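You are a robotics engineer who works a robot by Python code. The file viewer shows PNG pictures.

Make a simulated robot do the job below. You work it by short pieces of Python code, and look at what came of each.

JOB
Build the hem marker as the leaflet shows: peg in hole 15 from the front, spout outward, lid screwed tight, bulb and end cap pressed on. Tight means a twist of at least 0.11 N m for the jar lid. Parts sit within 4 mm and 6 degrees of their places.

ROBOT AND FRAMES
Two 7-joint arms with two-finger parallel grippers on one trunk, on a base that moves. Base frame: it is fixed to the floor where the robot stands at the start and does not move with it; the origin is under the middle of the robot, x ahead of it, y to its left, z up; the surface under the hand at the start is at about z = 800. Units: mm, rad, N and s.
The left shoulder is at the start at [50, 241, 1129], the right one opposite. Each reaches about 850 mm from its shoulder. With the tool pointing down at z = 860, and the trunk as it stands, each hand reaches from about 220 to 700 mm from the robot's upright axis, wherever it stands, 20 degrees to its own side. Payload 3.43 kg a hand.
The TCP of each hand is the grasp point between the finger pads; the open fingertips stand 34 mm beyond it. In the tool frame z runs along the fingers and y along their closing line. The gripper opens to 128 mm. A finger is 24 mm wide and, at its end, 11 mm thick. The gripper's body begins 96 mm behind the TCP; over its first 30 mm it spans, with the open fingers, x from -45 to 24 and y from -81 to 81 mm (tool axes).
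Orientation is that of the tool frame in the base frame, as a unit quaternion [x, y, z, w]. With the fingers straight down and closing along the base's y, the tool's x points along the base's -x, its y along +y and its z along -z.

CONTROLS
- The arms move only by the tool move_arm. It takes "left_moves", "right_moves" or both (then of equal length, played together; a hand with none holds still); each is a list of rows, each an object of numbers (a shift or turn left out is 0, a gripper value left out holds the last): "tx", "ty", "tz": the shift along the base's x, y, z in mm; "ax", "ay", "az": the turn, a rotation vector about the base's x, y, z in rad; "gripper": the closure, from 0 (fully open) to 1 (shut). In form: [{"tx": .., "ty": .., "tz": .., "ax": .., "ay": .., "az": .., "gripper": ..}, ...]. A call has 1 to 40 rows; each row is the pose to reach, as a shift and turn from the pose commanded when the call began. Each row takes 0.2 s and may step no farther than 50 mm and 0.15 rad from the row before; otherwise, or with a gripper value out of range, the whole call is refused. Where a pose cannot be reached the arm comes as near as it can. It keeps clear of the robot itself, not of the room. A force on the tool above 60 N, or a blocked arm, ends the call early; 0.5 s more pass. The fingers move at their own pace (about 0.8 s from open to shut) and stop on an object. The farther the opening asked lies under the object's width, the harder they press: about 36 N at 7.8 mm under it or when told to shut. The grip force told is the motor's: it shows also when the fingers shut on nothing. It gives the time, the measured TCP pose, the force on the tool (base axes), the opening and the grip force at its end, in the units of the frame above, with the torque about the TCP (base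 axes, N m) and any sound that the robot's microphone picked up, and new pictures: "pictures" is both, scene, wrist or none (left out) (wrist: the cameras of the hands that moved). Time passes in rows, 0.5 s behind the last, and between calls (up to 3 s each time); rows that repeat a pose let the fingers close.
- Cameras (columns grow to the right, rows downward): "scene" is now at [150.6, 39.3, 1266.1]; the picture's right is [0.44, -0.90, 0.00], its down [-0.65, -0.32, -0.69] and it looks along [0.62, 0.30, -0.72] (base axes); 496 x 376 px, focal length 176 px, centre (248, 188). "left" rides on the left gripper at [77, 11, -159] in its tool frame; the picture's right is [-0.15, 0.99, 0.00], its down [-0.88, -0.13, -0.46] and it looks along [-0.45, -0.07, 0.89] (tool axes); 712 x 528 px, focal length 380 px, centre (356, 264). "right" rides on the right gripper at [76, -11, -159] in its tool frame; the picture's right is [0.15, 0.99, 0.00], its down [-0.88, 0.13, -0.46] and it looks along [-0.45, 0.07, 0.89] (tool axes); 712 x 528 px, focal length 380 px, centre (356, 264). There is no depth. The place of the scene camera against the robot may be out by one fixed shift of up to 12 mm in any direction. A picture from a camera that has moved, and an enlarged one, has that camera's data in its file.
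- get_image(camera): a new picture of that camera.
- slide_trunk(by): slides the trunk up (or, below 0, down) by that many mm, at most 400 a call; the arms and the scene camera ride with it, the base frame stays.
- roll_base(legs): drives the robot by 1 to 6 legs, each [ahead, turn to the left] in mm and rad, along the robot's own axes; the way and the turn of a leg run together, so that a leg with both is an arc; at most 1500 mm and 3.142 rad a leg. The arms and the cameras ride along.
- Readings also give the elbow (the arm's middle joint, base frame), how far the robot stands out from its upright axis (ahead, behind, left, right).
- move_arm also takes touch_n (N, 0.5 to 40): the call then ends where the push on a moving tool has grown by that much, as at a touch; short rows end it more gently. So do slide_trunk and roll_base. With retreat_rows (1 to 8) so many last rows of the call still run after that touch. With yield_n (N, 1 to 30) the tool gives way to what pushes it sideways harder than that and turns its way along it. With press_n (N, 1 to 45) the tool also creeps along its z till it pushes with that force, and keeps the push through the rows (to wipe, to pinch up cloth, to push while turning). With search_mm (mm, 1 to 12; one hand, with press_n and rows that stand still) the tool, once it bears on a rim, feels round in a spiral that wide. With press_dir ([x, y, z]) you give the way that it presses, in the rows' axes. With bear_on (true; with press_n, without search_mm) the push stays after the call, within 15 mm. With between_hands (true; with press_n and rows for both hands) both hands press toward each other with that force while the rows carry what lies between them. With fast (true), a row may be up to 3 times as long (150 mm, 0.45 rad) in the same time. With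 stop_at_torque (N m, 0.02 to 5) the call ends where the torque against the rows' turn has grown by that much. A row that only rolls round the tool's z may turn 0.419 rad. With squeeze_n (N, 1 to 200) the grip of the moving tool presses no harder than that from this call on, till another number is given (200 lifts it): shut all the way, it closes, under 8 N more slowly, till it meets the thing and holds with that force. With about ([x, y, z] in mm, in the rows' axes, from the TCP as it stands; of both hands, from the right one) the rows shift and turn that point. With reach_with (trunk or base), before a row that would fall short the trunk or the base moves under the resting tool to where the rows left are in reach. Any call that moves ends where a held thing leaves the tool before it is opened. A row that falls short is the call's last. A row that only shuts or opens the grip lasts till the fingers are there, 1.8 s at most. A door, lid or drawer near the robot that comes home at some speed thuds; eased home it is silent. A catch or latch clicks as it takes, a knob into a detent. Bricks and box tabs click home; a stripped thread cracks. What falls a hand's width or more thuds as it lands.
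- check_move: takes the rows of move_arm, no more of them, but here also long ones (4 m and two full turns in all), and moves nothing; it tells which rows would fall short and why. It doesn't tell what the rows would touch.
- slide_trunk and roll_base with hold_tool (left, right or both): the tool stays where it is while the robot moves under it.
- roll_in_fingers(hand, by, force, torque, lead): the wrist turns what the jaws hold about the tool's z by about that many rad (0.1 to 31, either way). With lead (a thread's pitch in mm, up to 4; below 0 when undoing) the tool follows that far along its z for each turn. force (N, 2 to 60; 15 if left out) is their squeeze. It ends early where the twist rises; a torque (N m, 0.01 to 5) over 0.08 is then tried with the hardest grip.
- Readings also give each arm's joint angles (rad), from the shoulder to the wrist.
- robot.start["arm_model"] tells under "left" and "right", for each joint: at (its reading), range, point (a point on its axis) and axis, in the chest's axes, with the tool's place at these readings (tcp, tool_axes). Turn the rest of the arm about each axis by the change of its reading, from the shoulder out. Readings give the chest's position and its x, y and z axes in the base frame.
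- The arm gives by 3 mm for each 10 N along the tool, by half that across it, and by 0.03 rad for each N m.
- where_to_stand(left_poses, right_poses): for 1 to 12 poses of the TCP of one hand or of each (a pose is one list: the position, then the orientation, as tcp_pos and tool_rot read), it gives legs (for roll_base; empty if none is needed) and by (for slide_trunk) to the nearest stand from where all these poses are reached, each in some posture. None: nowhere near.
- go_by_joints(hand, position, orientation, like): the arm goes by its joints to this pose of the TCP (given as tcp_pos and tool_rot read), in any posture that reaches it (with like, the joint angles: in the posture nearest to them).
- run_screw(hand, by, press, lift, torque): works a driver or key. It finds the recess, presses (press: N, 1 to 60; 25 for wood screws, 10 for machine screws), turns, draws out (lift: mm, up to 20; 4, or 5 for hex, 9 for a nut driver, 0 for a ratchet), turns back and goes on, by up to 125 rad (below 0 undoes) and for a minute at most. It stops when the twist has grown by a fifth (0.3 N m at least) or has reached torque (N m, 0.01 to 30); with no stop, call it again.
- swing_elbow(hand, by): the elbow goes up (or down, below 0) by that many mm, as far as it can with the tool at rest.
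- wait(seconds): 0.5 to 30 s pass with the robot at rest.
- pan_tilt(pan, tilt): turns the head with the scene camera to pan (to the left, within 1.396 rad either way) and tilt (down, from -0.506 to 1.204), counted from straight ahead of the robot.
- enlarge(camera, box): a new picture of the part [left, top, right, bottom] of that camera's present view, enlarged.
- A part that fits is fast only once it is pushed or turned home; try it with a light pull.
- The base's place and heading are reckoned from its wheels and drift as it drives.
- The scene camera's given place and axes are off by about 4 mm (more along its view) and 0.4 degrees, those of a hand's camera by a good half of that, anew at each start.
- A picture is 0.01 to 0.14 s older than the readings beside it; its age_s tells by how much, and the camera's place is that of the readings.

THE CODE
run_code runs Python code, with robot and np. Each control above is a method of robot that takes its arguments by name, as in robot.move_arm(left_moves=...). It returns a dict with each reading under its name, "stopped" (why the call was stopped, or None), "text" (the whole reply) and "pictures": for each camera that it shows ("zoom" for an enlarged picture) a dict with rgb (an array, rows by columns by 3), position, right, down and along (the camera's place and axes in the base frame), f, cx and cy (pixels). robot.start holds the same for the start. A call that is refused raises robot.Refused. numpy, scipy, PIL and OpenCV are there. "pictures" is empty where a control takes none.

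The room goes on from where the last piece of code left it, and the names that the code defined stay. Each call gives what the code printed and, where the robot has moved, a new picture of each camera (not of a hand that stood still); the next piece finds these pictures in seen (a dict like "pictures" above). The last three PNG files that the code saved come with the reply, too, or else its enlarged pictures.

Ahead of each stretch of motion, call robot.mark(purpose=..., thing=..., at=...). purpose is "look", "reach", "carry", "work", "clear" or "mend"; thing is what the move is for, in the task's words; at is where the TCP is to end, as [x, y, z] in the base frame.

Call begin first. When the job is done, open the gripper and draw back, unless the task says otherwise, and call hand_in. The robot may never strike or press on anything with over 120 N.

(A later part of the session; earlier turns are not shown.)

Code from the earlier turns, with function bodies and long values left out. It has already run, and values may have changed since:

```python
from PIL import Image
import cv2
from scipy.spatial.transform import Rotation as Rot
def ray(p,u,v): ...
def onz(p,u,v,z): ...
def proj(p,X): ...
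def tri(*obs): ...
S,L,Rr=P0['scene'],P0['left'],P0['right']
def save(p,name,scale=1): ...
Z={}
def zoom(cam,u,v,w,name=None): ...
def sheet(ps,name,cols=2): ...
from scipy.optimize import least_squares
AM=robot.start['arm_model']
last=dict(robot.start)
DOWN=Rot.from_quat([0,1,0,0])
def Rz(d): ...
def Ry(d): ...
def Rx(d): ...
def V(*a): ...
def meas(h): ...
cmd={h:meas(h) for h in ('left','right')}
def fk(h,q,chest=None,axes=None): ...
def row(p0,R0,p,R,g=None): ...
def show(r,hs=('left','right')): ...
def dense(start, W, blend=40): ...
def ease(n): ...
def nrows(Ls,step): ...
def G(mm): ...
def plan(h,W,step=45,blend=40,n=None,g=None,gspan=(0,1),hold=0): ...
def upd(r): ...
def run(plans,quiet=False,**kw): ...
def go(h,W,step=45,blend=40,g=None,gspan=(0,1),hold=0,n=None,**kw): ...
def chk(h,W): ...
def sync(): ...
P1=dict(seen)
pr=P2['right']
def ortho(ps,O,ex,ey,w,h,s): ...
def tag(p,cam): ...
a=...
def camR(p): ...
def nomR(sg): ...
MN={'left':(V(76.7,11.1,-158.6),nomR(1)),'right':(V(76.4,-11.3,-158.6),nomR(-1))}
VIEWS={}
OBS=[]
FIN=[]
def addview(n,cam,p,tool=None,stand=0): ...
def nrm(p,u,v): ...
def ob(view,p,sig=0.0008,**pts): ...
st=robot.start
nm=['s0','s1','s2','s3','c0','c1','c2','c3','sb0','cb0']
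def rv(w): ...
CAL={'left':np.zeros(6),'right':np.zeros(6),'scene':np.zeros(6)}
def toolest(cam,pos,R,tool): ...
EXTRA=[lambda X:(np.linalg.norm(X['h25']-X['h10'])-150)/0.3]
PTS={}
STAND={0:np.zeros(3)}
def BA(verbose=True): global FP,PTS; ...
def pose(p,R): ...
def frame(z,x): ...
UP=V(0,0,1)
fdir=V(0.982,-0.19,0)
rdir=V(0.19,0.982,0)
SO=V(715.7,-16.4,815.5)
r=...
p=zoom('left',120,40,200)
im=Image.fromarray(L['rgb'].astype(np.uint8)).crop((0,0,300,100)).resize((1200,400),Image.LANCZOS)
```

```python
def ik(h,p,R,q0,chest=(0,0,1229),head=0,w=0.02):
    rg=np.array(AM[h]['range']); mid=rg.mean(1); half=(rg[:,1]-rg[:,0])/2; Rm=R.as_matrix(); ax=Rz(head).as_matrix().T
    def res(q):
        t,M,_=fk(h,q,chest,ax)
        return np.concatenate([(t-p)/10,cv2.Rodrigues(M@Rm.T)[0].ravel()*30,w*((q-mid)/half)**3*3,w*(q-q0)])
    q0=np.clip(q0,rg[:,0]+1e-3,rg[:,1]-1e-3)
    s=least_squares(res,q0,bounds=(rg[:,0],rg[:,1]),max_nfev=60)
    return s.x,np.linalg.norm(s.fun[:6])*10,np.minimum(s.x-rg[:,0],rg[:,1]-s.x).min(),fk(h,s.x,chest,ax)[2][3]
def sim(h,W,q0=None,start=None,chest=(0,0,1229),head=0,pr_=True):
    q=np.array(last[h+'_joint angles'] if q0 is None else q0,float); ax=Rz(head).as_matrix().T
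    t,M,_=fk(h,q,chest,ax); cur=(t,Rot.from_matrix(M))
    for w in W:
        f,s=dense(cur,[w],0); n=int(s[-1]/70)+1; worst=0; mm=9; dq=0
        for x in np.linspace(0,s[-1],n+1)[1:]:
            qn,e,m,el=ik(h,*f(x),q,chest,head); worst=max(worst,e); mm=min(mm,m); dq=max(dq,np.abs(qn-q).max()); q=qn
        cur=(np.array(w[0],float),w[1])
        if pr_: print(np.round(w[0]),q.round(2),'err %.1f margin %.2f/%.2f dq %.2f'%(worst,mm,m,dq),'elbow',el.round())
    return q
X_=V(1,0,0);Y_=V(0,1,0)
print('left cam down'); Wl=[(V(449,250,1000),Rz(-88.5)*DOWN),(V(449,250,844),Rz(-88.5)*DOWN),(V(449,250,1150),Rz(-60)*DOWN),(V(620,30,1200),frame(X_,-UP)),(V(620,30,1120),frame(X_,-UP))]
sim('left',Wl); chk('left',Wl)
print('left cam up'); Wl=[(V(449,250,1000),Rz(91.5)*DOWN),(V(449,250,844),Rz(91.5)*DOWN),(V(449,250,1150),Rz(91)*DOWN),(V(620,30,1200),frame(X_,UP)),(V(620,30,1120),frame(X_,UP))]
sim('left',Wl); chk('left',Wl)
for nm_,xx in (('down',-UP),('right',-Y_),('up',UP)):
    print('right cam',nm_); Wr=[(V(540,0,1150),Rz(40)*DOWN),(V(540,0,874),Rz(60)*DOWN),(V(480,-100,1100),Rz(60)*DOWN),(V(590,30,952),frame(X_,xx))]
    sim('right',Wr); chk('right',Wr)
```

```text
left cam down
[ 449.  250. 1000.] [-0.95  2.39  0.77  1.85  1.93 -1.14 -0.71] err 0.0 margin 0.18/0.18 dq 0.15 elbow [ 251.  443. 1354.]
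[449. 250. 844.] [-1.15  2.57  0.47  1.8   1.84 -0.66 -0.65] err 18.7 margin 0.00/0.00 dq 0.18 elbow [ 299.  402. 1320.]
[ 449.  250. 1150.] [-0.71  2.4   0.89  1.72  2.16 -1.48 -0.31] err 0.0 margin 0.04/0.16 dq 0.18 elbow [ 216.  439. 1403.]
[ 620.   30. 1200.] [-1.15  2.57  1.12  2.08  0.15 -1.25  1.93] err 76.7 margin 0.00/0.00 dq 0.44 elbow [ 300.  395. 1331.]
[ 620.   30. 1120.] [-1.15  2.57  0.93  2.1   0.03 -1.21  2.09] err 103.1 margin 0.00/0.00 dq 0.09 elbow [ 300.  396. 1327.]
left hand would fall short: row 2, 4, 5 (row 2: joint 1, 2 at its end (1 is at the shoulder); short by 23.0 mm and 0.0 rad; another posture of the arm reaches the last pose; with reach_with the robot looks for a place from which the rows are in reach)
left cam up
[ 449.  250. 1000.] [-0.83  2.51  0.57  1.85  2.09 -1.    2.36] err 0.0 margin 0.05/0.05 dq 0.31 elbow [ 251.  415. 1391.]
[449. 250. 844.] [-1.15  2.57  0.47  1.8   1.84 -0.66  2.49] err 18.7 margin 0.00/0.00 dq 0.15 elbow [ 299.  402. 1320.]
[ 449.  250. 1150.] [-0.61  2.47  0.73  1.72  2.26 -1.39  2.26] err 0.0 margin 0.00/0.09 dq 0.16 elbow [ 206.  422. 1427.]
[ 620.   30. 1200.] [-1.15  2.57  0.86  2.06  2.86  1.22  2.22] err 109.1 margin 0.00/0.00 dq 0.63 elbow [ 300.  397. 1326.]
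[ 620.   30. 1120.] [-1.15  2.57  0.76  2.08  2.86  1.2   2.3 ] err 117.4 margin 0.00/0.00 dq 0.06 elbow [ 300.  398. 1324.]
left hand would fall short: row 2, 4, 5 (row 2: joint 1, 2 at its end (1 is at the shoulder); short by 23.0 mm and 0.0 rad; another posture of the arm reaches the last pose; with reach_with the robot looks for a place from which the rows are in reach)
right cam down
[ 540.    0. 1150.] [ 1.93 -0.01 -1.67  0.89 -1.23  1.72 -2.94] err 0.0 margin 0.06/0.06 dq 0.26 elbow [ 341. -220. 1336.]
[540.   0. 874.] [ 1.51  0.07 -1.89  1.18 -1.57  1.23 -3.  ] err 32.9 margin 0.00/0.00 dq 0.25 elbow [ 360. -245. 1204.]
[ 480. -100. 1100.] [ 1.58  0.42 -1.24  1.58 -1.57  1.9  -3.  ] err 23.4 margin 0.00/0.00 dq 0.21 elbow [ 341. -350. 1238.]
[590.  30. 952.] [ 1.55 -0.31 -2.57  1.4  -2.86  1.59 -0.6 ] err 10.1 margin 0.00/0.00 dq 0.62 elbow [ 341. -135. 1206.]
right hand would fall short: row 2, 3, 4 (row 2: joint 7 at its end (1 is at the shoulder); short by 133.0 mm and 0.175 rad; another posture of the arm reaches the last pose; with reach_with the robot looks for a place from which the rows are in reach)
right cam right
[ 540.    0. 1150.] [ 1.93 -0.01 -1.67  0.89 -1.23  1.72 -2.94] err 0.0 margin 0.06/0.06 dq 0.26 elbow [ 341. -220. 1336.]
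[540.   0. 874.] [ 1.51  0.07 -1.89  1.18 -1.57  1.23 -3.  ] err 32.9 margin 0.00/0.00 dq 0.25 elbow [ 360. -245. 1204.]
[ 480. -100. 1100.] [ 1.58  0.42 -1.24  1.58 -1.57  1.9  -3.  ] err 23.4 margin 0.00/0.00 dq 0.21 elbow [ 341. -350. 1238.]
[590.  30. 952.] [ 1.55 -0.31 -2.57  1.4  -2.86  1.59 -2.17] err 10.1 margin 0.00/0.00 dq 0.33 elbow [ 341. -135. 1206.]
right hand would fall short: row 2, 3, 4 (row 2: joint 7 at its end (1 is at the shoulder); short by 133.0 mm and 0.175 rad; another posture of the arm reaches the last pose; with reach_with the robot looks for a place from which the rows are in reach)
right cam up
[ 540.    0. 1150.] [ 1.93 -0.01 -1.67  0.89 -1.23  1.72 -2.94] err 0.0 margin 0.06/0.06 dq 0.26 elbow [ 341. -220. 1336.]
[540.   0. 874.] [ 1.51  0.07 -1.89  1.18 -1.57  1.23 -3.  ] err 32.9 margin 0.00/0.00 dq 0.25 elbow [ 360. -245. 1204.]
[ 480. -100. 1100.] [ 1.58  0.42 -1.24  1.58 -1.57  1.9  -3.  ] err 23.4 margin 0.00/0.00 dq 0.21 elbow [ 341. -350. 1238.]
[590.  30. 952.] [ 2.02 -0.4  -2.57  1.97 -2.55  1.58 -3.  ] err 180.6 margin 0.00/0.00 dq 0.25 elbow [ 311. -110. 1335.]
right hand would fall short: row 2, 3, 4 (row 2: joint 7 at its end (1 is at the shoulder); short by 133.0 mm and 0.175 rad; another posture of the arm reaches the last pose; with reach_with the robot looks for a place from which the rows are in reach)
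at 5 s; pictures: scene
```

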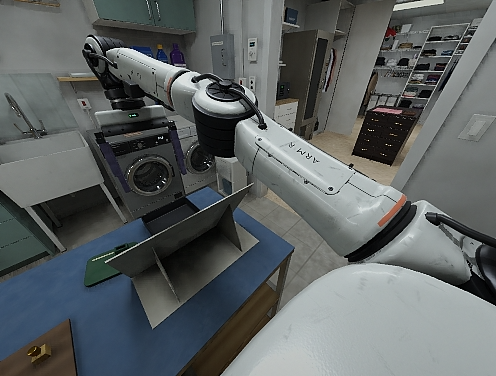

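```python
rng=np.random.default_rng(0)
def sols(h,p,R,chest=(0,0,1229),head=0,n=25,top=4):
    rg=np.array(AM[h]['range']); out=[]
    for i in range(n):
        q,e,m,el=ik(h,np.array(p,float),R,rng.uniform(rg[:,0],rg[:,1]),chest,head)
        if e>3: continue
        for j in range(3): q,e,m,el=ik(h,np.array(p,float),R,q,chest,head)
        if e<1 and all(np.abs(q-o[0]).max()>0.6 for o in out): out.append((q,m,el))
    out.sort(key=lambda o:-o[1])
    for q,m,el in out[:top]: print('   ',q.round(2),'m %.2f'%m,el.round())
    return out
for nm_,xx in (('down',-UP),('up',UP)):
    print('left insert cam',nm_); sols('left',(620,30,1130),frame(X_,xx))
for a in (-88.5,91.5):
    print('left pick',a); sols('left',(449,150,844),Rz(a)*DOWN)
for nm_,xx in (('down',-UP),('right',-Y_),('up',UP),('left',Y_)):
    print('right insert cam',nm_); sols('right',(590,30,952),frame(X_,xx))
for a in (0,-90):
    print('right pick',a); sols('right',(540,0,874),Rz(a)*DOWN)
```

```text
left insert cam down
    [ 0.86  0.24 -1.1   1.81 -0.55 -1.3   1.2 ] m 0.65 [ 287.  299. 1036.]
    [ 1.49  0.32 -1.8   1.81 -0.15 -1.52  1.8 ] m 0.49 [ 349.  320. 1201.]
    [ 0.8   0.21 -1.04  1.81  2.56  1.26 -2.  ] m 0.30 [ 278.  290. 1023.]
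    [ 0.29 -0.4  -0.39  1.81 -0.8  -0.71  0.39] m 0.00 [148. 113. 963.]
left insert cam up
    [ 1.08  0.32 -1.35  1.81 -0.42 -1.41 -1.73] m 0.60 [ 317.  320. 1091.]
    [ 0.75  0.18 -0.98  1.81  2.53  1.23  1.09] m 0.33 [ 268.  281. 1011.]
    [ 0.29 -0.39 -0.4   1.81  2.34  0.72  0.4 ] m 0.01 [150. 116. 962.]
    [ 2.    0.02 -2.39  1.81 -2.86  1.48  2.4 ] m 0.00 [ 338.  234. 1346.]
left pick -88.5
    [ 1.17  0.61 -1.51  1.69 -1.92  1.44  2.68] m 0.32 [ 294.  403. 1126.]
    [ 0.72  0.46 -0.89  1.69  0.83 -1.81 -0.68] m 0.20 [ 247.  365. 1023.]
    [ 0.37 -0.4   0.08  1.69  2.69  2.01  1.46] m 0.00 [171. 121. 969.]
left pick 91.5
    [ 1.23  0.62 -1.59  1.69 -1.88  1.39 -0.44] m 0.62 [ 299.  404. 1140.]
    [ 0.92  0.57 -1.18  1.69  1.04 -1.63  2.59] m 0.37 [ 271.  392. 1071.]
    [ 0.5   0.22 -0.52  1.69  0.46 -2.01  2.19] m 0.00 [212. 298. 970.]
    [ 0.37 -0.4   0.08  1.69  2.69  2.01 -1.68] m 0.00 [171. 121. 969.]
right insert cam down
    [ 1.12  0.05 -1.96  1.4  -0.43 -1.54  2.01] m 0.45 [ 326. -237. 1087.]
    [ 0.47  0.01 -1.09  1.4  -1.13 -1.06  1.52] m 0.41 [ 199. -227.  957.]
    [ 0.45  0.   -1.06  1.4   2.    1.04 -1.63] m 0.40 [ 194. -225.  954.]
    [ 0.08 -0.4  -0.44  1.4  -1.75 -0.48  1.41] m 0.00 [  89. -113.  949.]
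right insert cam right
    [ 0.54  0.04 -1.18  1.4  -1.06 -1.12 -0.01] m 0.44 [ 215. -236.  966.]
    [ 1.34 -0.09 -2.27  1.4  -0.12 -1.61  0.7 ] m 0.30 [ 346. -199. 1147.]
    [ 0.11 -0.35 -0.51  1.4  -1.66 -0.54 -0.18] m 0.06 [  98. -127.  944.]
    [ 0.79  0.1  -1.52  1.4   2.34  1.34 -2.98] m 0.02 [ 272. -253. 1012.]
right insert cam up
    [ 0.69  0.09 -1.39  1.4  -0.9  -1.26 -1.48] m 0.49 [ 251. -250.  992.]
    [ 0.63  0.08 -1.3   1.4   2.18  1.21  1.62] m 0.48 [ 237. -246.  981.]
    [ 1.21  0.   -2.08  1.4  -0.32 -1.58 -1.04] m 0.41 [ 336. -225. 1110.]
    [ 0.1  -0.36 -0.49  1.4   1.45  0.52  1.4 ] m 0.04 [  95. -123.  945.]
right insert cam left
    [ 0.43 -0.01 -1.03  1.4   1.97  1.01 -0.08] m 0.39 [ 188. -221.  951.]
    [ 0.28 -0.12 -0.81  1.4  -1.35 -0.83  2.99] m 0.01 [ 148. -189.  939.]
    [ 0.78  0.1  -1.5   1.4  -0.81 -1.33 -2.99] m 0.01 [ 269. -253. 1009.]
right pick 0
    [ 1.32  0.03 -1.55  0.96  1.36 -1.44  0.95] m 0.43 [ 351. -230. 1153.]
    [ 1.01 -0.09 -0.89  0.96  0.69 -1.74  0.77] m 0.27 [ 317. -198. 1076.]
    [ 1.69 -0.12 -2.34  0.96 -0.95  1.04 -2.28] m 0.22 [ 355. -190. 1252.]
    [ 0.82 -0.39 -0.22  0.96 -0.1  -1.84  0.41] m 0.01 [ 271. -118. 1048.]
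right pick -90
    [ 1.24  0.02 -1.39  0.97 -1.93  1.52 -0.65] m 0.42 [ 345. -228. 1133.]
    [ 0.86 -0.28 -0.43  0.97  0.16 -1.84  2.1 ] m 0.12 [ 285. -147. 1049.]
at 5 s; pictures: none, as the robot has not moved
```

```python
top=(PTS['rt0']+PTS['rt1'])/2; 
def cp(p,cam=None,tool=None,view=None):
    # corrected camera
    cam=cam or p['cam']; tool=tool or p.get('tool'); d=np.zeros(6); pos,R=np.array(p['position'],float),camR(p)
    if view: v=VIEWS[view]; tool=v['tool']; d=v['d']; pos,R=v['pos'],v['R']
    if cam=='scene': t,Rt=pos,R; m=(CAL[cam][:3],rv(CAL[cam][3:]/1000))
    else: t,Rt=toolest(cam,pos,R,tool); m=(MN[cam][0]+CAL[cam][:3],MN[cam][1]@rv(CAL[cam][3:]/1000))
    t=t+d[:3]; Rt=rv(d[3:]/1000)@Rt; Rc=Rt@m[1]
    q=dict(p); q.update(position=t+Rt@m[0],right=Rc[:,0],down=Rc[:,1],along=Rc[:,2],T=(t,Rt)); return q
a=cp(Z['L0ruleT'],'left',view='L0'); b=cp(Z['L0ruleB'],'left',view='L0'); c=cp(Z['L0ruleM'],'left',view='L0')
h25=onz(a,594,234,818.5); h10=onz(b,173,297,818.5); h15=onz(c,489,239,818.5); u=(h10-h25)/np.linalg.norm(h10-h25)
bot=(onz(b,618,160,816.5)+onz(b,618,278,816.5))/2
print(h25,h15,h10,bot,top,u,np.degrees(np.arctan2(u[1],u[0])),(bot-h15)@u,(bot-top)@u)
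GR=bot-u*319; GR[2]=844.5; RG=frame(-UP,u); print(GR)
q0=np.array(last['left_joint angles'])
for z in (1000,1060):
    q1,e,m,el=ik('left',V(GR[0],GR[1]+20,z),RG,V(1.5,0.6,-1.6,1.7,1.4,-1.5,-0.4)); print(q1,e,m,el)
    for t in np.linspace(0,1,9):
        p,M,pts=fk('left',q0+(q1-q0)*t); print(p.round(),M[:,2].round(2),pts[3].round())
```

```text
[446.909 318.214 818.5  ] [443.958 418.109 818.5  ] [442.405 468.091 818.5  ] [440.296 554.358 816.5  ] [449.564 214.662 817.459] [-0.03  1.    0.  ] 91.72129557973918 136.29712068899437 339.82052960398386
[449.878 235.502 844.5  ]
[ 1.659  0.937 -1.661  1.846  1.616 -1.538 -0.635] 0.0007435687312386912 0.468901017792942 [ 249.144  479.073 1244.829]
[ 382.  381. 1200.] [-0.  0. -1.] [ 106.  494. 1399.]
[ 365.  435. 1174.] [ 0.04 -0.07 -1.  ] [  67.  521. 1363.]
[ 355.  459. 1133.] [ 0.06 -0.16 -0.98] [  48.  539. 1316.]
[ 358.  451. 1085.] [ 0.05 -0.26 -0.97] [  52.  549. 1267.]
[ 373.  418. 1044.] [ 0.03 -0.32 -0.95] [  75.  550. 1226.]
[ 394.  370. 1016.] [-0.02 -0.34 -0.94] [ 115.  543. 1199.]
[ 415.  319. 1000.] [-0.05 -0.29 -0.95] [ 162.  528. 1193.]
[432. 277. 996.] [-0.05 -0.18 -0.98] [ 210.  506. 1209.]
[ 450.  255. 1000.] [-0. -0. -1.] [ 249.  479. 1245.]
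[ 1.796  0.925 -1.646  1.822  1.728 -1.638 -0.644] 0.0007542035086499335 0.36899783040740397 [ 247.74   476.753 1272.666]
[ 382.  381. 1200.] [-0.  0. -1.] [ 106.  494. 1399.]
[ 363.  433. 1181.] [ 0.04 -0.08 -1.  ] [  65.  521. 1363.]
[ 352.  454. 1145.] [ 0.06 -0.19 -0.98] [  46.  539. 1315.]
[ 357.  445. 1104.] [ 0.06 -0.29 -0.95] [  50.  549. 1266.]
[ 373.  411. 1071.] [ 0.03 -0.37 -0.93] [  77.  550. 1226.]
[ 395.  362. 1051.] [-0.01 -0.38 -0.92] [ 119.  543. 1204.]
[ 416.  313. 1044.] [-0.05 -0.33 -0.94] [ 168.  527. 1204.]
[ 433.  274. 1048.] [-0.05 -0.2  -0.98] [ 214.  505. 1228.]
[ 450.  255. 1060.] [-0. -0. -1.] [ 248.  476. 1272.]
at 5 s; pictures: none, as the robot has not moved
```

```python
print('stick end',onz(a,180,114,817),onz(a,218,111,817))
robot.mark(purpose='reach',thing='rule',at=GR.round().tolist())
pre=V(GR[0],GR[1]+10,1000)
r=upd(robot.go_by_joints(hand='left',position=pre.tolist(),orientation=RG.as_quat().tolist(),like=[1.6,0.9,-1.62,1.84,1.57,-1.54,-0.62])); show(r,('left',))
cmd['left']=(pre,RG)
L2=tag(robot.get_image(camera='left')['pictures']['left'],'left'); save(L2,'a.png')
def zat(cam,X,w,name=None):
    p=robot.get_image(camera=cam)['pictures'][cam]; tag(p,cam); uv=proj(cp(p),X); z=zoom(cam,uv[0],uv[1],w,name); return tag(z,cam)
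sheet([zat('left',PTS['knob']-V(0,0,20),130,'L2peg'),zat('left',V(375,303,850),160,'L2jar'),zat('left',top+V(0,10,0),118,'L2top'),zat('left',h25,118,'L2h25')],'b.png')
```

```text
stick end [411.512 242.594 817.   ] [412.013 250.119 817.   ]
t 9.0 stopped None
left [449.4, 245.0, 1000.0] [0.696, 0.718, 0.001, -0.002] F [-0.4, 0.6, 0.7] M [0.02, -0.01, -0.02] open 127.9 grip 0.1 q [1.569, 0.911, -1.55, 1.847, 1.574, -1.593, -0.604] elb [256.3, 474.4, 1232.9]
chest [0.1, -0.6, 1230.5] base [-0.3, -2.5, 0.003]
at 9 s; pictures: scene, left, a.png, b.png
```

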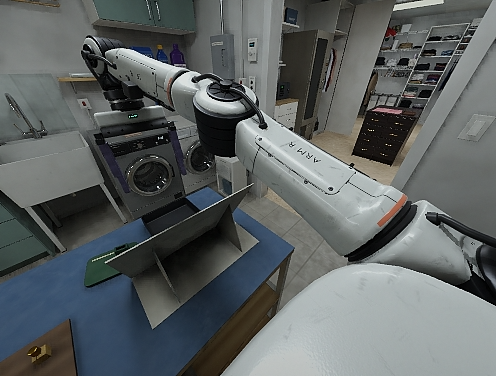

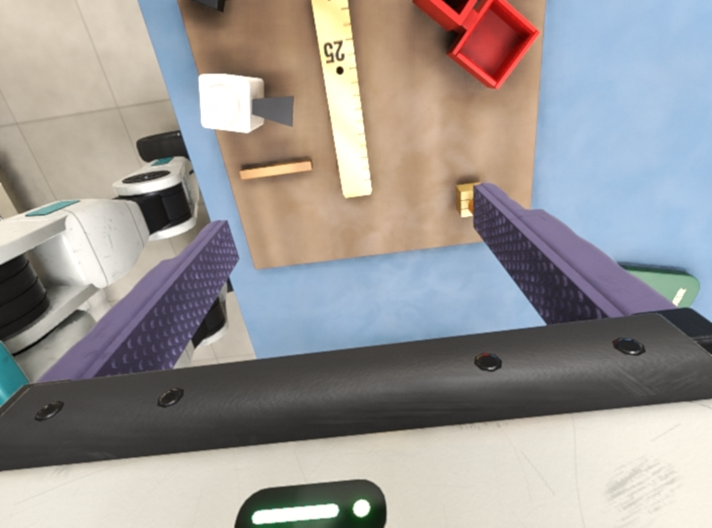

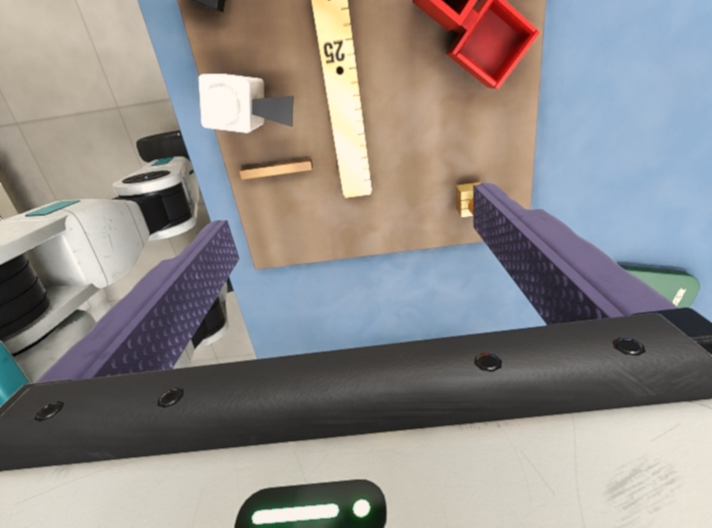

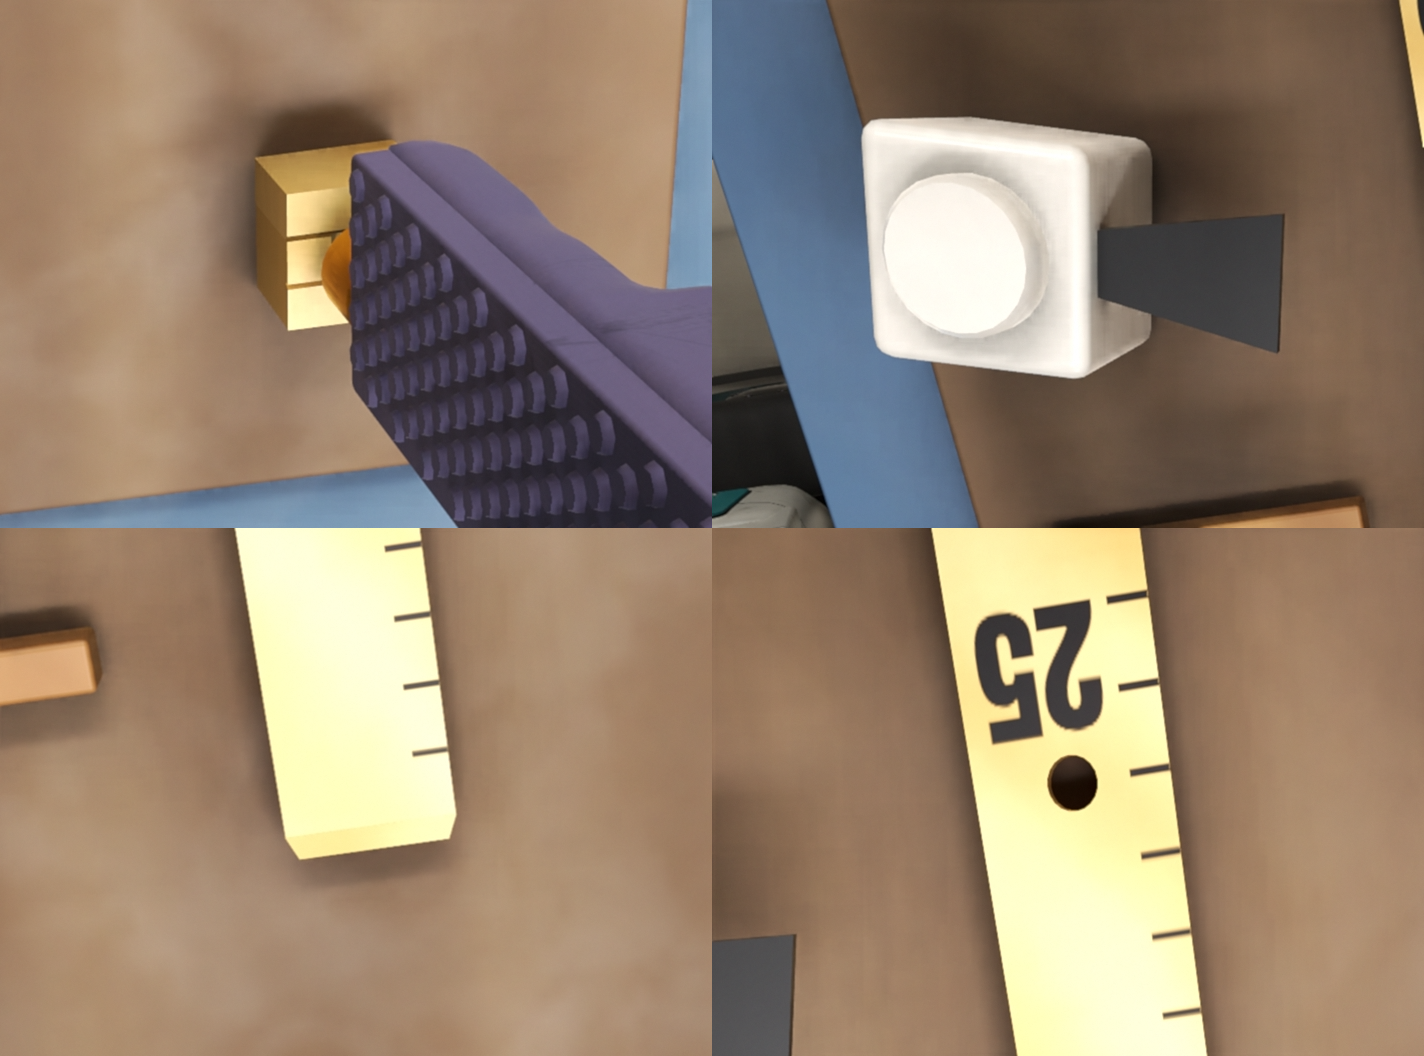

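```python
addview('L2','left',L2,L2['tool'])
ob('L2',Z['L2peg'],b1=(287,193),b0=(288,330),bb1=(255,158))
ob('L2',Z['L2jar'],sp1=(571,214),sp0=(567,352),neck=(243,255))
ob('L2',Z['L2top'],rt0=(300,331),rt1=(450,310),rf0=(285,310),rf1=(456,286))
ob('L2',Z['L2h25'],h25=(360.5,254.5))
BA()
for k in ('h25','h10','rt0','rt1','rf0','rf1','sb0','cb0','bb1','b0','knob','k0','k3','kb0','neck','s0'): print(k,PTS[k].round(1))
c2=cp(L2)
print('wheel',onz(c2,137,143,130),onz(c2,185,131,130),'knee',onz(c2,195,200,450),'hip',onz(c2,0,255,800),onz(c2,48,290,800))
r=robot.enlarge(camera='left',box=[0,110,300,385])
```

```text
cost 21.435774188627065 n 208 CAL {'left': array([-4.645,  1.339,  1.546, -0.324,  3.559,  1.022]), 'right': array([-0.671, -0.252,  1.307, -0.395,  0.95 , -1.884]), 'scene': array([ 0.,  0.,  0., -0., -0.,  0.])} finger [11.734  0.789 33.877] stands {0: array([0., 0., 0.])}
big [('L1', 'rf0', array([-2.5,  1.2]))] fin 1.2761516790479321
{'L0': array([ 0.5,  0.3,  0.1,  0. , -0.5, -1. ]), 'R0': array([-0.,  0., -0.,  0.,  0.,  0.]), 'L1': array([-0.2,  0.2, -0.1,  0.2,  0.5,  0.6]), 'R1': array([ 0.3, -0.2, -0. , -0.6, -0.5,  0.4]), 'R2': array([-0.2,  0.1,  0.1,  0.5,  0.4, -0.1]), 'L2': array([-0.3, -0.3, -0.1,  0. ,  0.1,  0.3])}
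h25 [447.7 318.4 817.9]
h10 [443.8 468.4 816.8]
rt0 [439.  214.4 816.9]
rt1 [462.1 215.  817. ]
rf0 [437.3 218.6 817.8]
rf1 [463.5 219.1 818.4]
sb0 [508.1 358.7 808.3]
cb0 [533.6 320.5 808.9]
bb1 [541.5 211.9 809.4]
b0 [542.1 188.4 830.4]
knob [553.1 200.2 853.3]
k0 [701.3 -34.2 865.3]
k3 [723.5 -38.4 864.4]
kb0 [701.6 -33.8 815.7]
neck [363.2 306.2 869.6]
s0 [508.2 358.6 850. ]
wheel [-124.273  215.775  130.   ] [  9.313 230.403 130.   ] knee [129.026 132.773 450.   ] hip [ 73.975 189.747 800.   ] [103.268 143.853 800.   ]
at 9 s; pictures: 089_zoom.png
```

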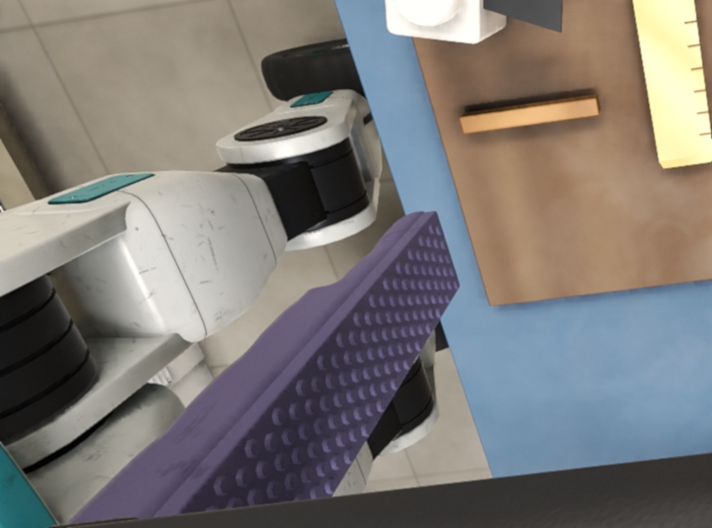

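```python
a=cp(Z['L0ruleT'],'left',view='L0'); b=cp(Z['L0ruleB'],'left',view='L0')
top=(PTS['rt0']+PTS['rt1'])/2; h10=onz(b,173,297,817.9); u=h10-top; u[2]=0; u/=np.linalg.norm(u)
GR=top+u*20; GR[2]=843.6; RG=frame(-UP,u); print(GR,u)
robot.mark(purpose='reach',thing='rule',at=GR.round().tolist())
pl=plan('left',[(GR+V(0,0,14),RG)],step=36,g=G(44))+[(GR+V(0,0,5),RG,None),(GR,RG,None)]
r=run({'left':pl})
p=zat('left',GR-V(0,0,28),200,'L3'); save(p,'a.png')
```

```text
[449.962 234.704 843.6  ] [-0.028  1.     0.   ]
t 10.8 stopped None
left [449.7, 235.7, 842.9] [0.697, 0.717, -0.001, 0.001] F [0.0, 0.3, -0.4] M [0.02, 0.01, 0.03] open 44.1 grip 0.0 q [1.3, 0.831, -1.689, 1.724, 1.335, -1.285, -0.6] elb [262.9, 456.1, 1165.4]
chest [-0.4, -0.8, 1228.6] base [-0.3, -2.5, 0.003]
>> left joints allow a turn about the tool's z of: [2.443, -3.665]
at 11 s; pictures: scene, left, a.png
```

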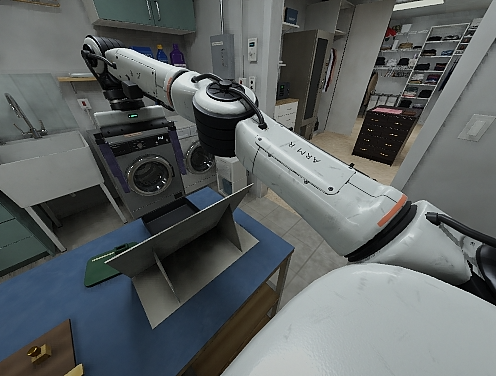

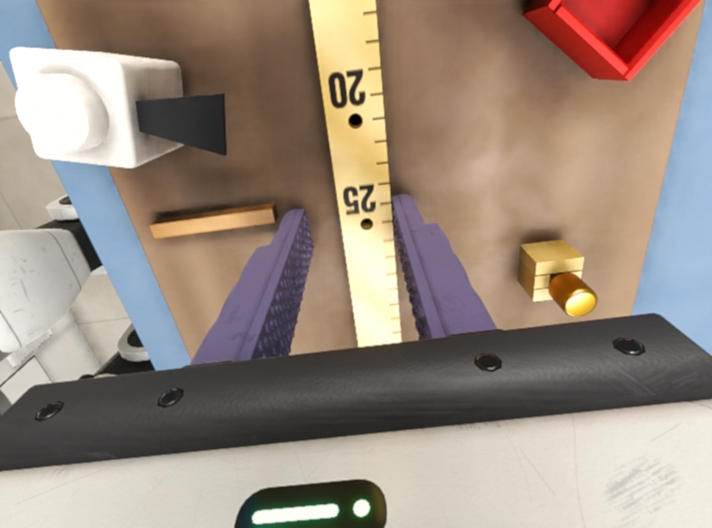

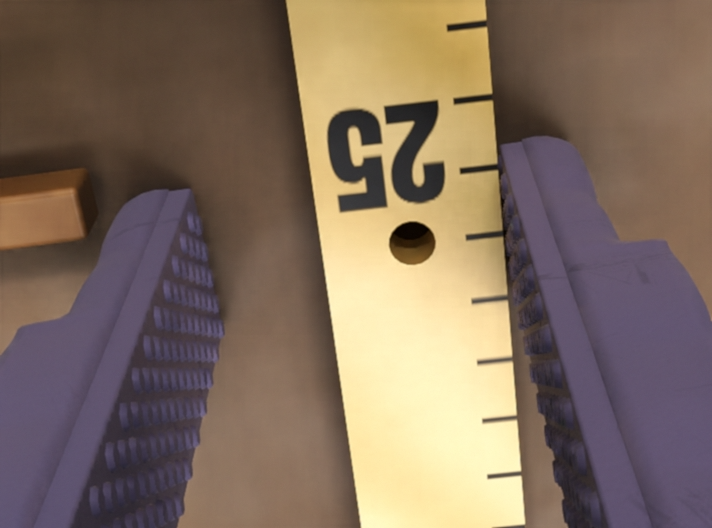

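```python
L3=tag(dict(seen['left']),'left'); c3=cp(L3); z3=cp(Z['L3'])
print('h25',onz(z3,412,243,818),'h20',onz(c3,355.5,121,818))
print('edges',onz(z3,287,0,818),onz(z3,360,527,818),onz(z3,486,0,818),onz(z3,526,527,818),onz(c3,309,0,818),onz(c3,376,0,818))
for k in ('knob','b0','b1','sp0','sp1','c3','c0'): print(k,proj(c3,PTS[k]).round(1))
sheet([zat('left',PTS['knob']-V(0,0,20),130,'L3peg'),tag(zoom('left',200,125,118,'L3sp'),'left'),tag(zoom('left',590,45,150,'L3car'),'left'),tag(zoom('left',355,120,118,'L3h20'),'left')],'b.png')
p=tag(zoom('right',620,110,180,'R3top'),'right'); save(p,'a.png')
save(robot.get_image(camera='right')['pictures']['right'],'c.png')
```

```text
h25 [458.131 237.809 818.   ] h20 [458.159 287.63  818.   ]
edges [445.281 273.648 818.   ] [444.974 190.711 818.   ] [471.281 270.62  818.   ] [471.266 187.592 818.   ] [445.102 334.51  818.   ] [471.414 331.487 818.   ]
knob [582.9 305.6]
b0 [535.  302.3]
b1 [538.7 263.3]
sp0 [226.6 156.4]
sp1 [223.3  94.7]
c3 [630.7  80.5]
c0 [551.4   6.4]
at 11 s; pictures: b.png, a.png, c.png
```

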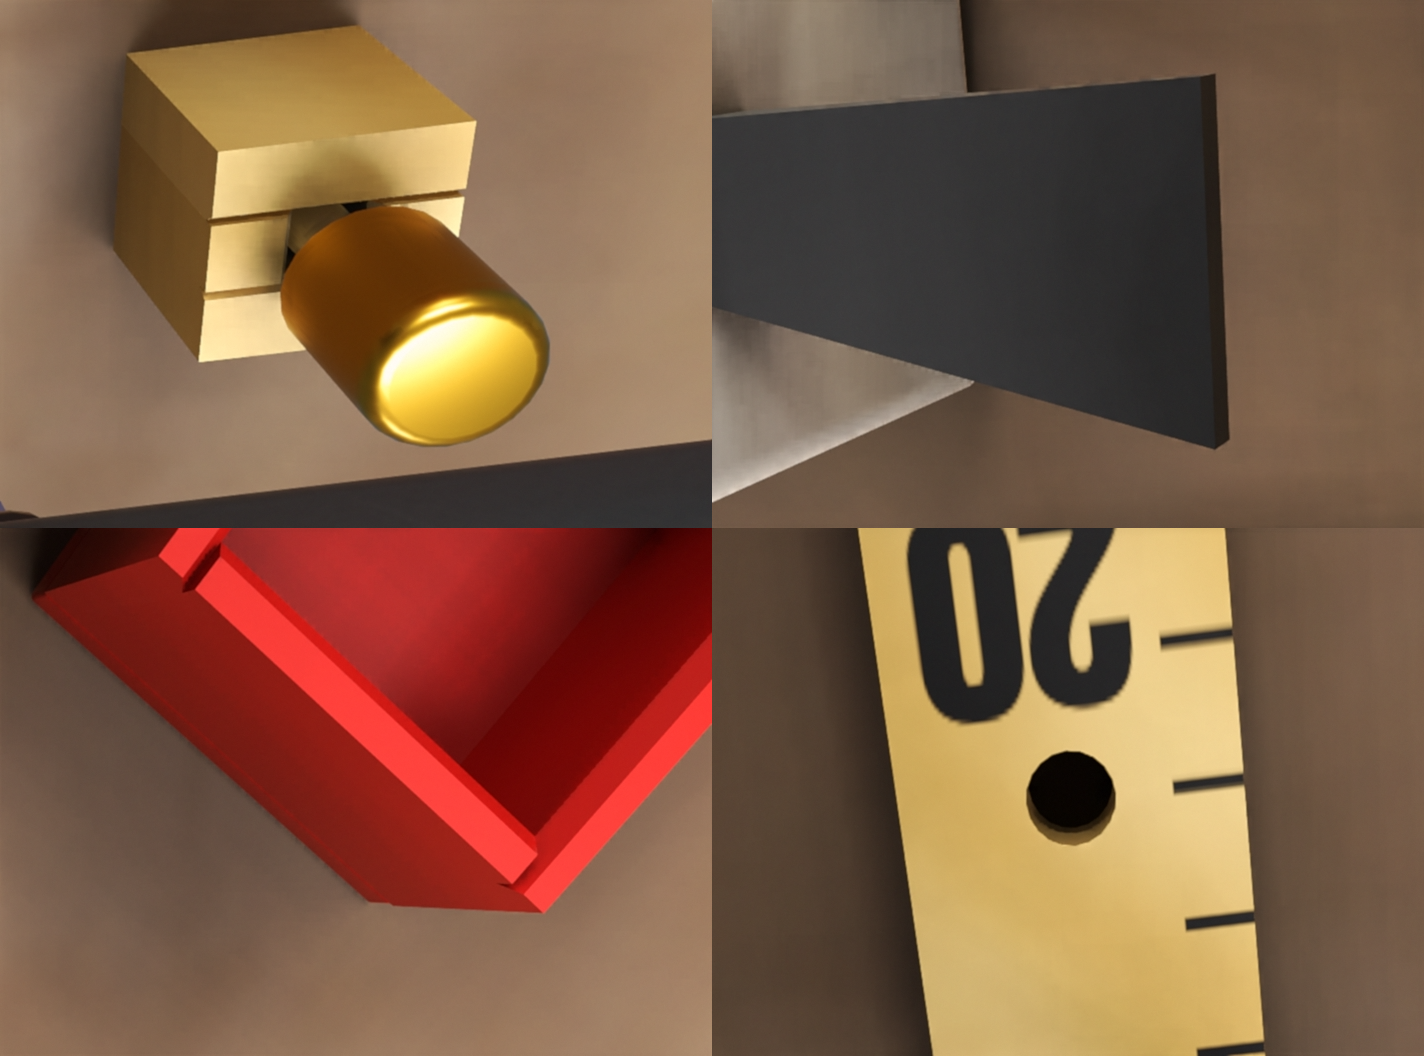

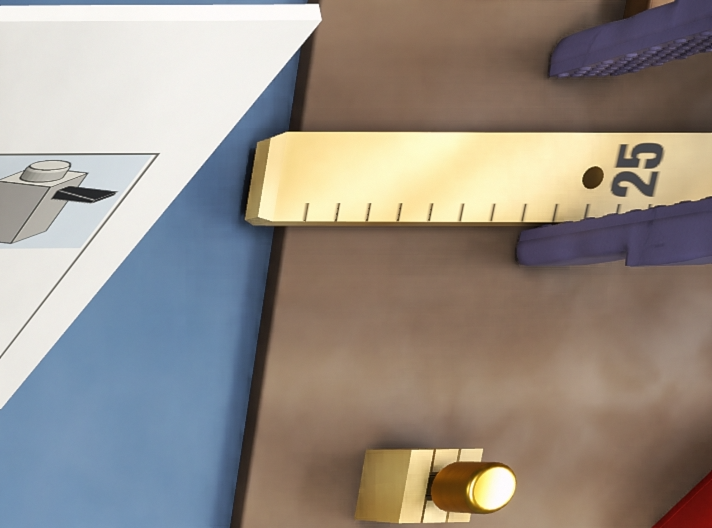

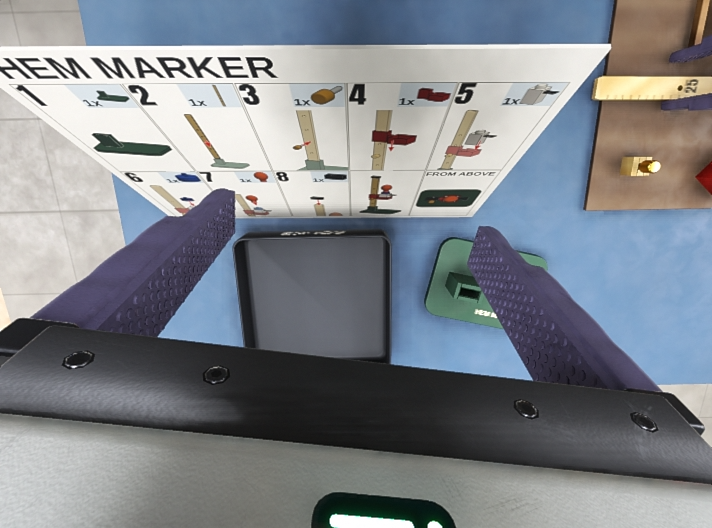

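```python
addview('L3','left',L3,L3['tool'])
ob('L3',Z['L3peg'],b1=(217,152),b0=(199,362),b2=(476,121),bb1=(127,53),bb2=(358,25),knob=(461,372))
ob('L3',Z['L3sp'],sp1=(489,76),sp0=(503,449))
ob('L3',Z['L3car'],c0=(158,28),c3=(543,385),cb0=(32,68))
p=Z['R3top']; addview('R3','right',p,p['tool']); print(p['tool'][0],p['position'],VIEWS['R2']['pos'])
ob('R3',p,b0=(412,450),b1=(483,449),knob=(493,488),h25n=(593,177))
ob('L3',Z['L3'],h25n=(412,243))
BA(); print(PTS['h25n'],PTS['knob'],PTS['bb1'],PTS['cb0'])
GR=V(457.9,154.5,843.8); RG=frame(-UP,V(-0.001,1,0))
robot.mark(purpose='reach',thing='rule',at=GR.round().tolist())
pl=[(V(456.5,226,846.5),RG,None),(V(457.9,198,847),RG,None),(V(457.9,168,846),RG,None),(GR,RG,None)]
r=run({'left':pl})
p=zat('left',GR-V(0,0,28),200,'L4'); save(p,'a.png')
```

```text
[ 585.6 -169.5 1167.1] [ 539.1 -169.6 1337.5] [ 539.1 -173.3 1337.3]
cost 29.75068727674769 n 240 CAL {'left': array([-4.8  ,  1.204,  1.336,  0.808,  4.089,  0.938]), 'right': array([-0.715, -0.075,  1.159,  0.164,  0.205, -1.861]), 'scene': array([ 0.,  0.,  0.,  0., -0.,  0.])} finger [11.738  0.822 33.869] stands {0: array([0., 0., 0.])}
big [('L1', 'rf0', array([-2.5,  1.2]))] fin 1.2609965986266347
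{'L0': array([ 0.4,  0.3,  0.1,  0.1, -0.5, -1.1]), 'R0': array([ 0., -0.,  0.,  0.,  0., -0.]), 'L1': array([-0.2,  0.2, -0.1,  0.3,  0.5,  0.5]), 'R1': array([ 0.1, -0.1,  0.1, -0.3, -0.3,  0.6]), 'R2': array([-0.3,  0.2,  0.1,  0.6,  0.6, -0. ]), 'L2': array([-0.6, -0.3, -0.2,  0.1,  0.3,  0.1]), 'L3': array([ 0.4, -0.1,  0.2, -0. , -0.2,  0.4]), 'R3': array([ 0.1, -0.2, -0.2, -0.6, -0.2, -0.3])}
[458.454 237.613 817.951] [553.213 200.708 852.604] [541.431 211.896 808.309] [533.293 320.696 808.543]
t 12.1 stopped None
left [457.5, 155.6, 844.6] [0.707, 0.707, -0.001, 0.0] F [-0.5, -0.2, 0.3] M [-0.01, -0.04, -0.01] open 44.1 grip 0.1 q [1.306, 0.609, -1.688, 1.651, 1.326, -1.326, -0.485] elb [306.1, 400.7, 1156.7]
chest [-0.6, 0.1, 1229.3] base [-0.3, -2.5, 0.003]
>> left joints allow a turn about the tool's z of: [2.443, -4.014]
at 12 s; pictures: scene, left, a.png
```

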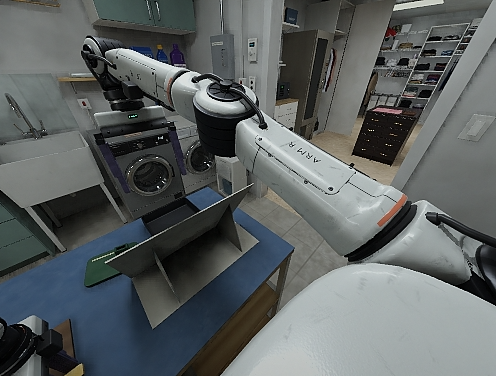

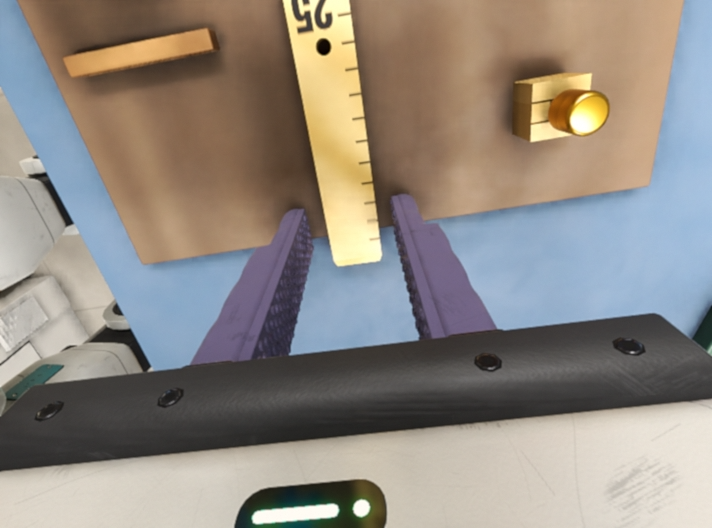

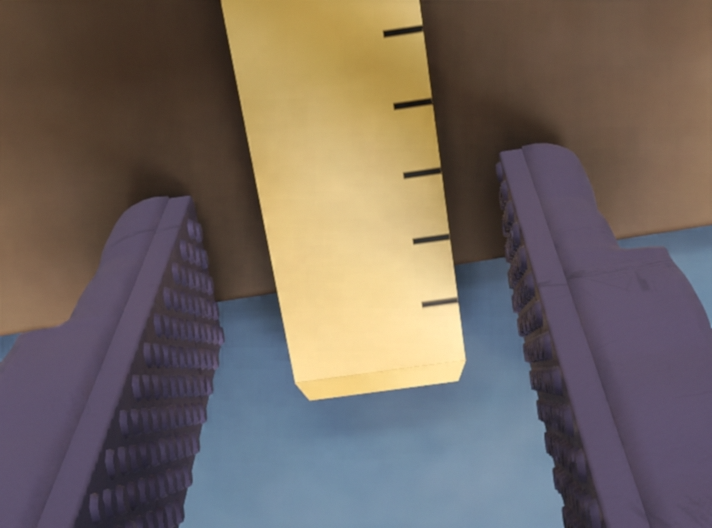

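```python
zat('left',PTS['knob']-V(0,0,20),130,'L4peg')
robot.mark(purpose='reach',thing='rule',at=GR.round().tolist())
r=run({'left':[(GR-V(0,0,0.6),RG,1.0)]*3},quiet=True); show(r,('left',))
zat('left',GR-V(0,-40,26),300,'L4g')
if 20<r['left_opening']<29:
    robot.mark(purpose='carry',thing='rule',at=[458,175,930])
    r=run({'left':[(GR+V(0,0,6),RG,None),(GR+V(0,0,25),RG,None),(GR+V(0,4,55),RG,None),(GR+V(0,12,80),RG,None),(GR+V(0,18,92),RG,None)]})
    sheet([Z['L4g'],zat('left',cmd['left'][0]-V(0,-40,26),300,'L5')],'a.png')
```

```text
t 13.2 stopped None
left [457.6, 155.6, 844.4] [0.707, 0.707, 0.0, 0.0] F [-1.2, -0.5, 2.9] M [-0.02, 0.03, -0.01] open 24.8 grip 36.0 q [1.306, 0.609, -1.686, 1.649, 1.326, -1.326, -0.485] elb [306.1, 400.7, 1156.7]
chest [-0.8, 0.1, 1229.3] base [-0.3, -2.5, 0.003]
>> left joints allow a turn about the tool's z of: [2.443, -4.014]
t 14.6 stopped None
left [457.3, 173.5, 937.5] [0.706, 0.708, -0.001, 0.0] F [-0.1, -0.4, -0.6] M [-0.13, 0.03, -0.01] open 24.8 grip 35.8 q [1.442, 0.705, -1.583, 1.768, 1.457, -1.494, -0.501] elb [296.0, 426.3, 1196.7]
chest [-0.6, 0.2, 1229.3] base [-0.3, -2.5, 0.003]
>> left joints allow a turn about the tool's z of: [2.443, -3.491]
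at 15 s; pictures: scene, left, a.png
```

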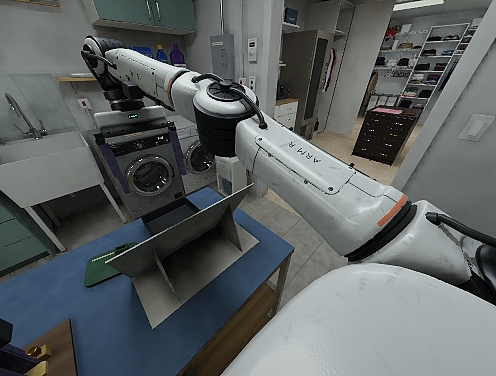

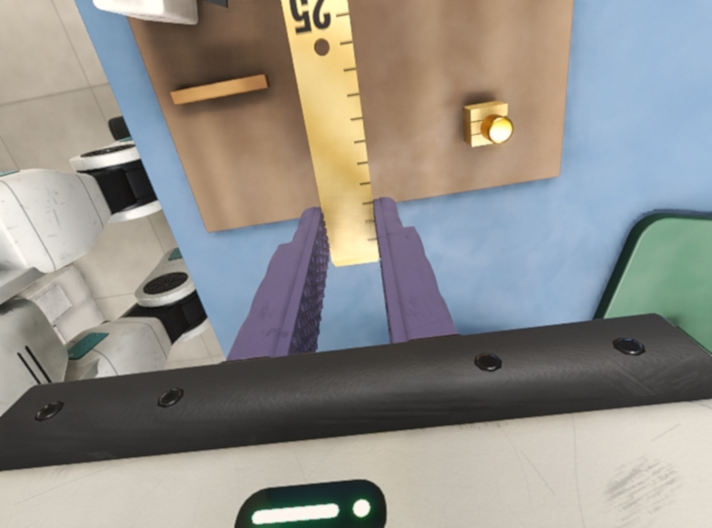

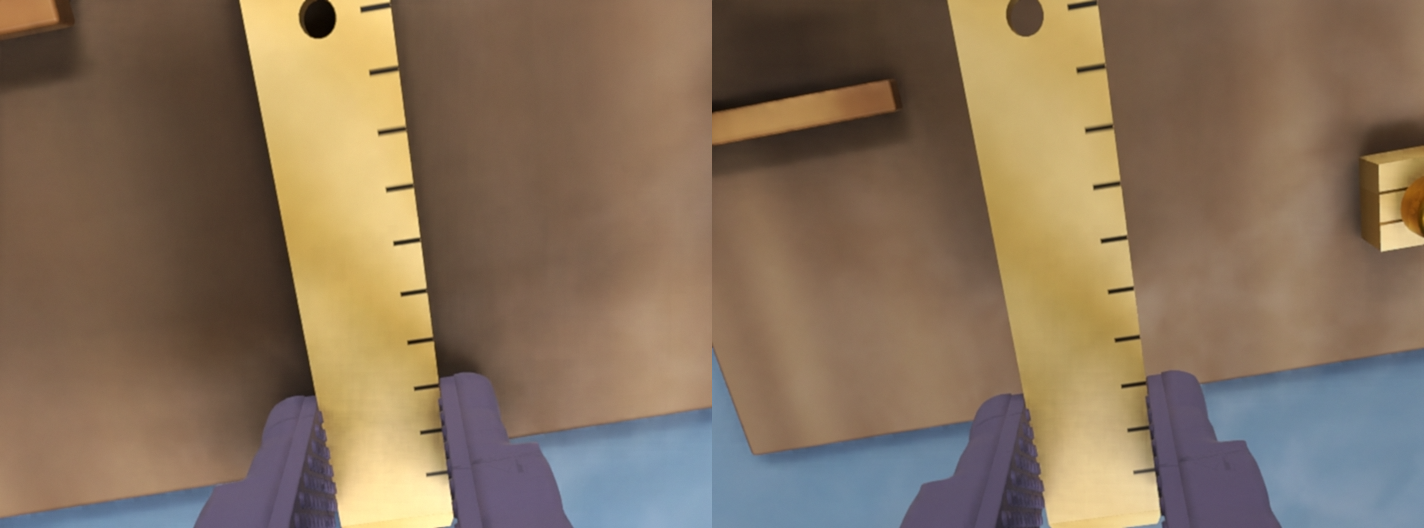

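```python
print('thing behind',onz(c2,0,190,0),onz(c2,10,222,0),onz(c2,0,0,0))
Wl=[(V(470,200,1080),RG),(V(560,250,1330),frame(X_,-UP))]
sim('left',Wl); chk('left',Wl)
f,s=dense(cmd['left'],Wl,120)
for x in np.linspace(0,s[-1],9):
    p,R=f(x); print(p.round(),'rule end',(p+R.apply([319,0,31])).round())
ch=(60,10,1229)
Wr=[(V(600,60,1150),Rz(-30)*DOWN),(V(556,190,1100),Rz(-60)*DOWN),(V(553,200,930),Rz(-60)*DOWN),(V(553,200,872),Rz(-60)*DOWN)]
q=sim('right',Wr,chest=ch,head=18)
print(fk('right',q,ch,Rz(18).as_matrix().T)[2].round())
```

```text
thing behind [-672.471  115.812    0.   ] [-696.755   12.536    0.   ] [-411.374  577.724    0.   ]
[ 470.  200. 1080.] [ 1.84  0.74 -1.65  1.71  1.78 -1.64 -0.6 ] err 0.0 margin 0.37/0.37 dq 0.19 elbow [ 285.  435. 1291.]
[ 560.  250. 1330.] [ 1.69  1.12 -1.31  2.28  0.38 -1.21  1.31] err 0.0 margin 0.23/0.24 dq 0.29 elbow [ 200.  512. 1252.]
every row is in reach
[458. 172. 936.] rule end [458. 491. 905.]
[ 467.  192. 1036.] rule end [ 465.  510. 1004.]
[ 478.  204. 1102.] rule end [ 449.  516. 1035.]
[ 492.  212. 1140.] rule end [ 426.  497. 1009.]
[ 505.  220. 1178.] rule end [421. 461. 985.]
[ 519.  227. 1216.] rule end [436. 412. 968.]
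[ 533.  235. 1254.] rule end [471. 356. 964.]
[ 546.  242. 1292.] rule end [524. 300. 978.]
[ 560.  250. 1330.] rule end [ 591.  250. 1011.]
[ 600.   60. 1150.] [ 2.09  0.34 -1.91  1.25 -1.07  1.59 -1.48] err 0.0 margin 0.15/0.42 dq 0.39 elbow [ 459. -205. 1370.]
[ 556.  190. 1100.] [ 1.96 -0.02 -1.89  1.01 -1.07  1.52 -0.83] err 0.0 margin 0.38/0.38 dq 0.22 elbow [ 449.  -91. 1341.]
[553. 200. 930.] [ 1.59 -0.03 -1.85  1.02 -1.4   1.34 -0.75] err 0.0 margin 0.37/0.37 dq 0.14 elbow [ 467.  -81. 1230.]
[553. 200. 872.] [ 1.52 -0.08 -1.97  0.94 -1.37  1.22 -0.78] err 0.0 margin 0.32/0.32 dq 0.12 elbow [ 461.  -69. 1206.]
[[ 162. -143. 1229.]
 [ 182. -204. 1229.]
 [ 268. -169. 1224.]
 [ 461.  -69. 1206.]
 [ 504.   15. 1177.]
 [ 553.  200. 1108.]
 [ 553.  200. 1053.]]
at 15 s; pictures: scene
```

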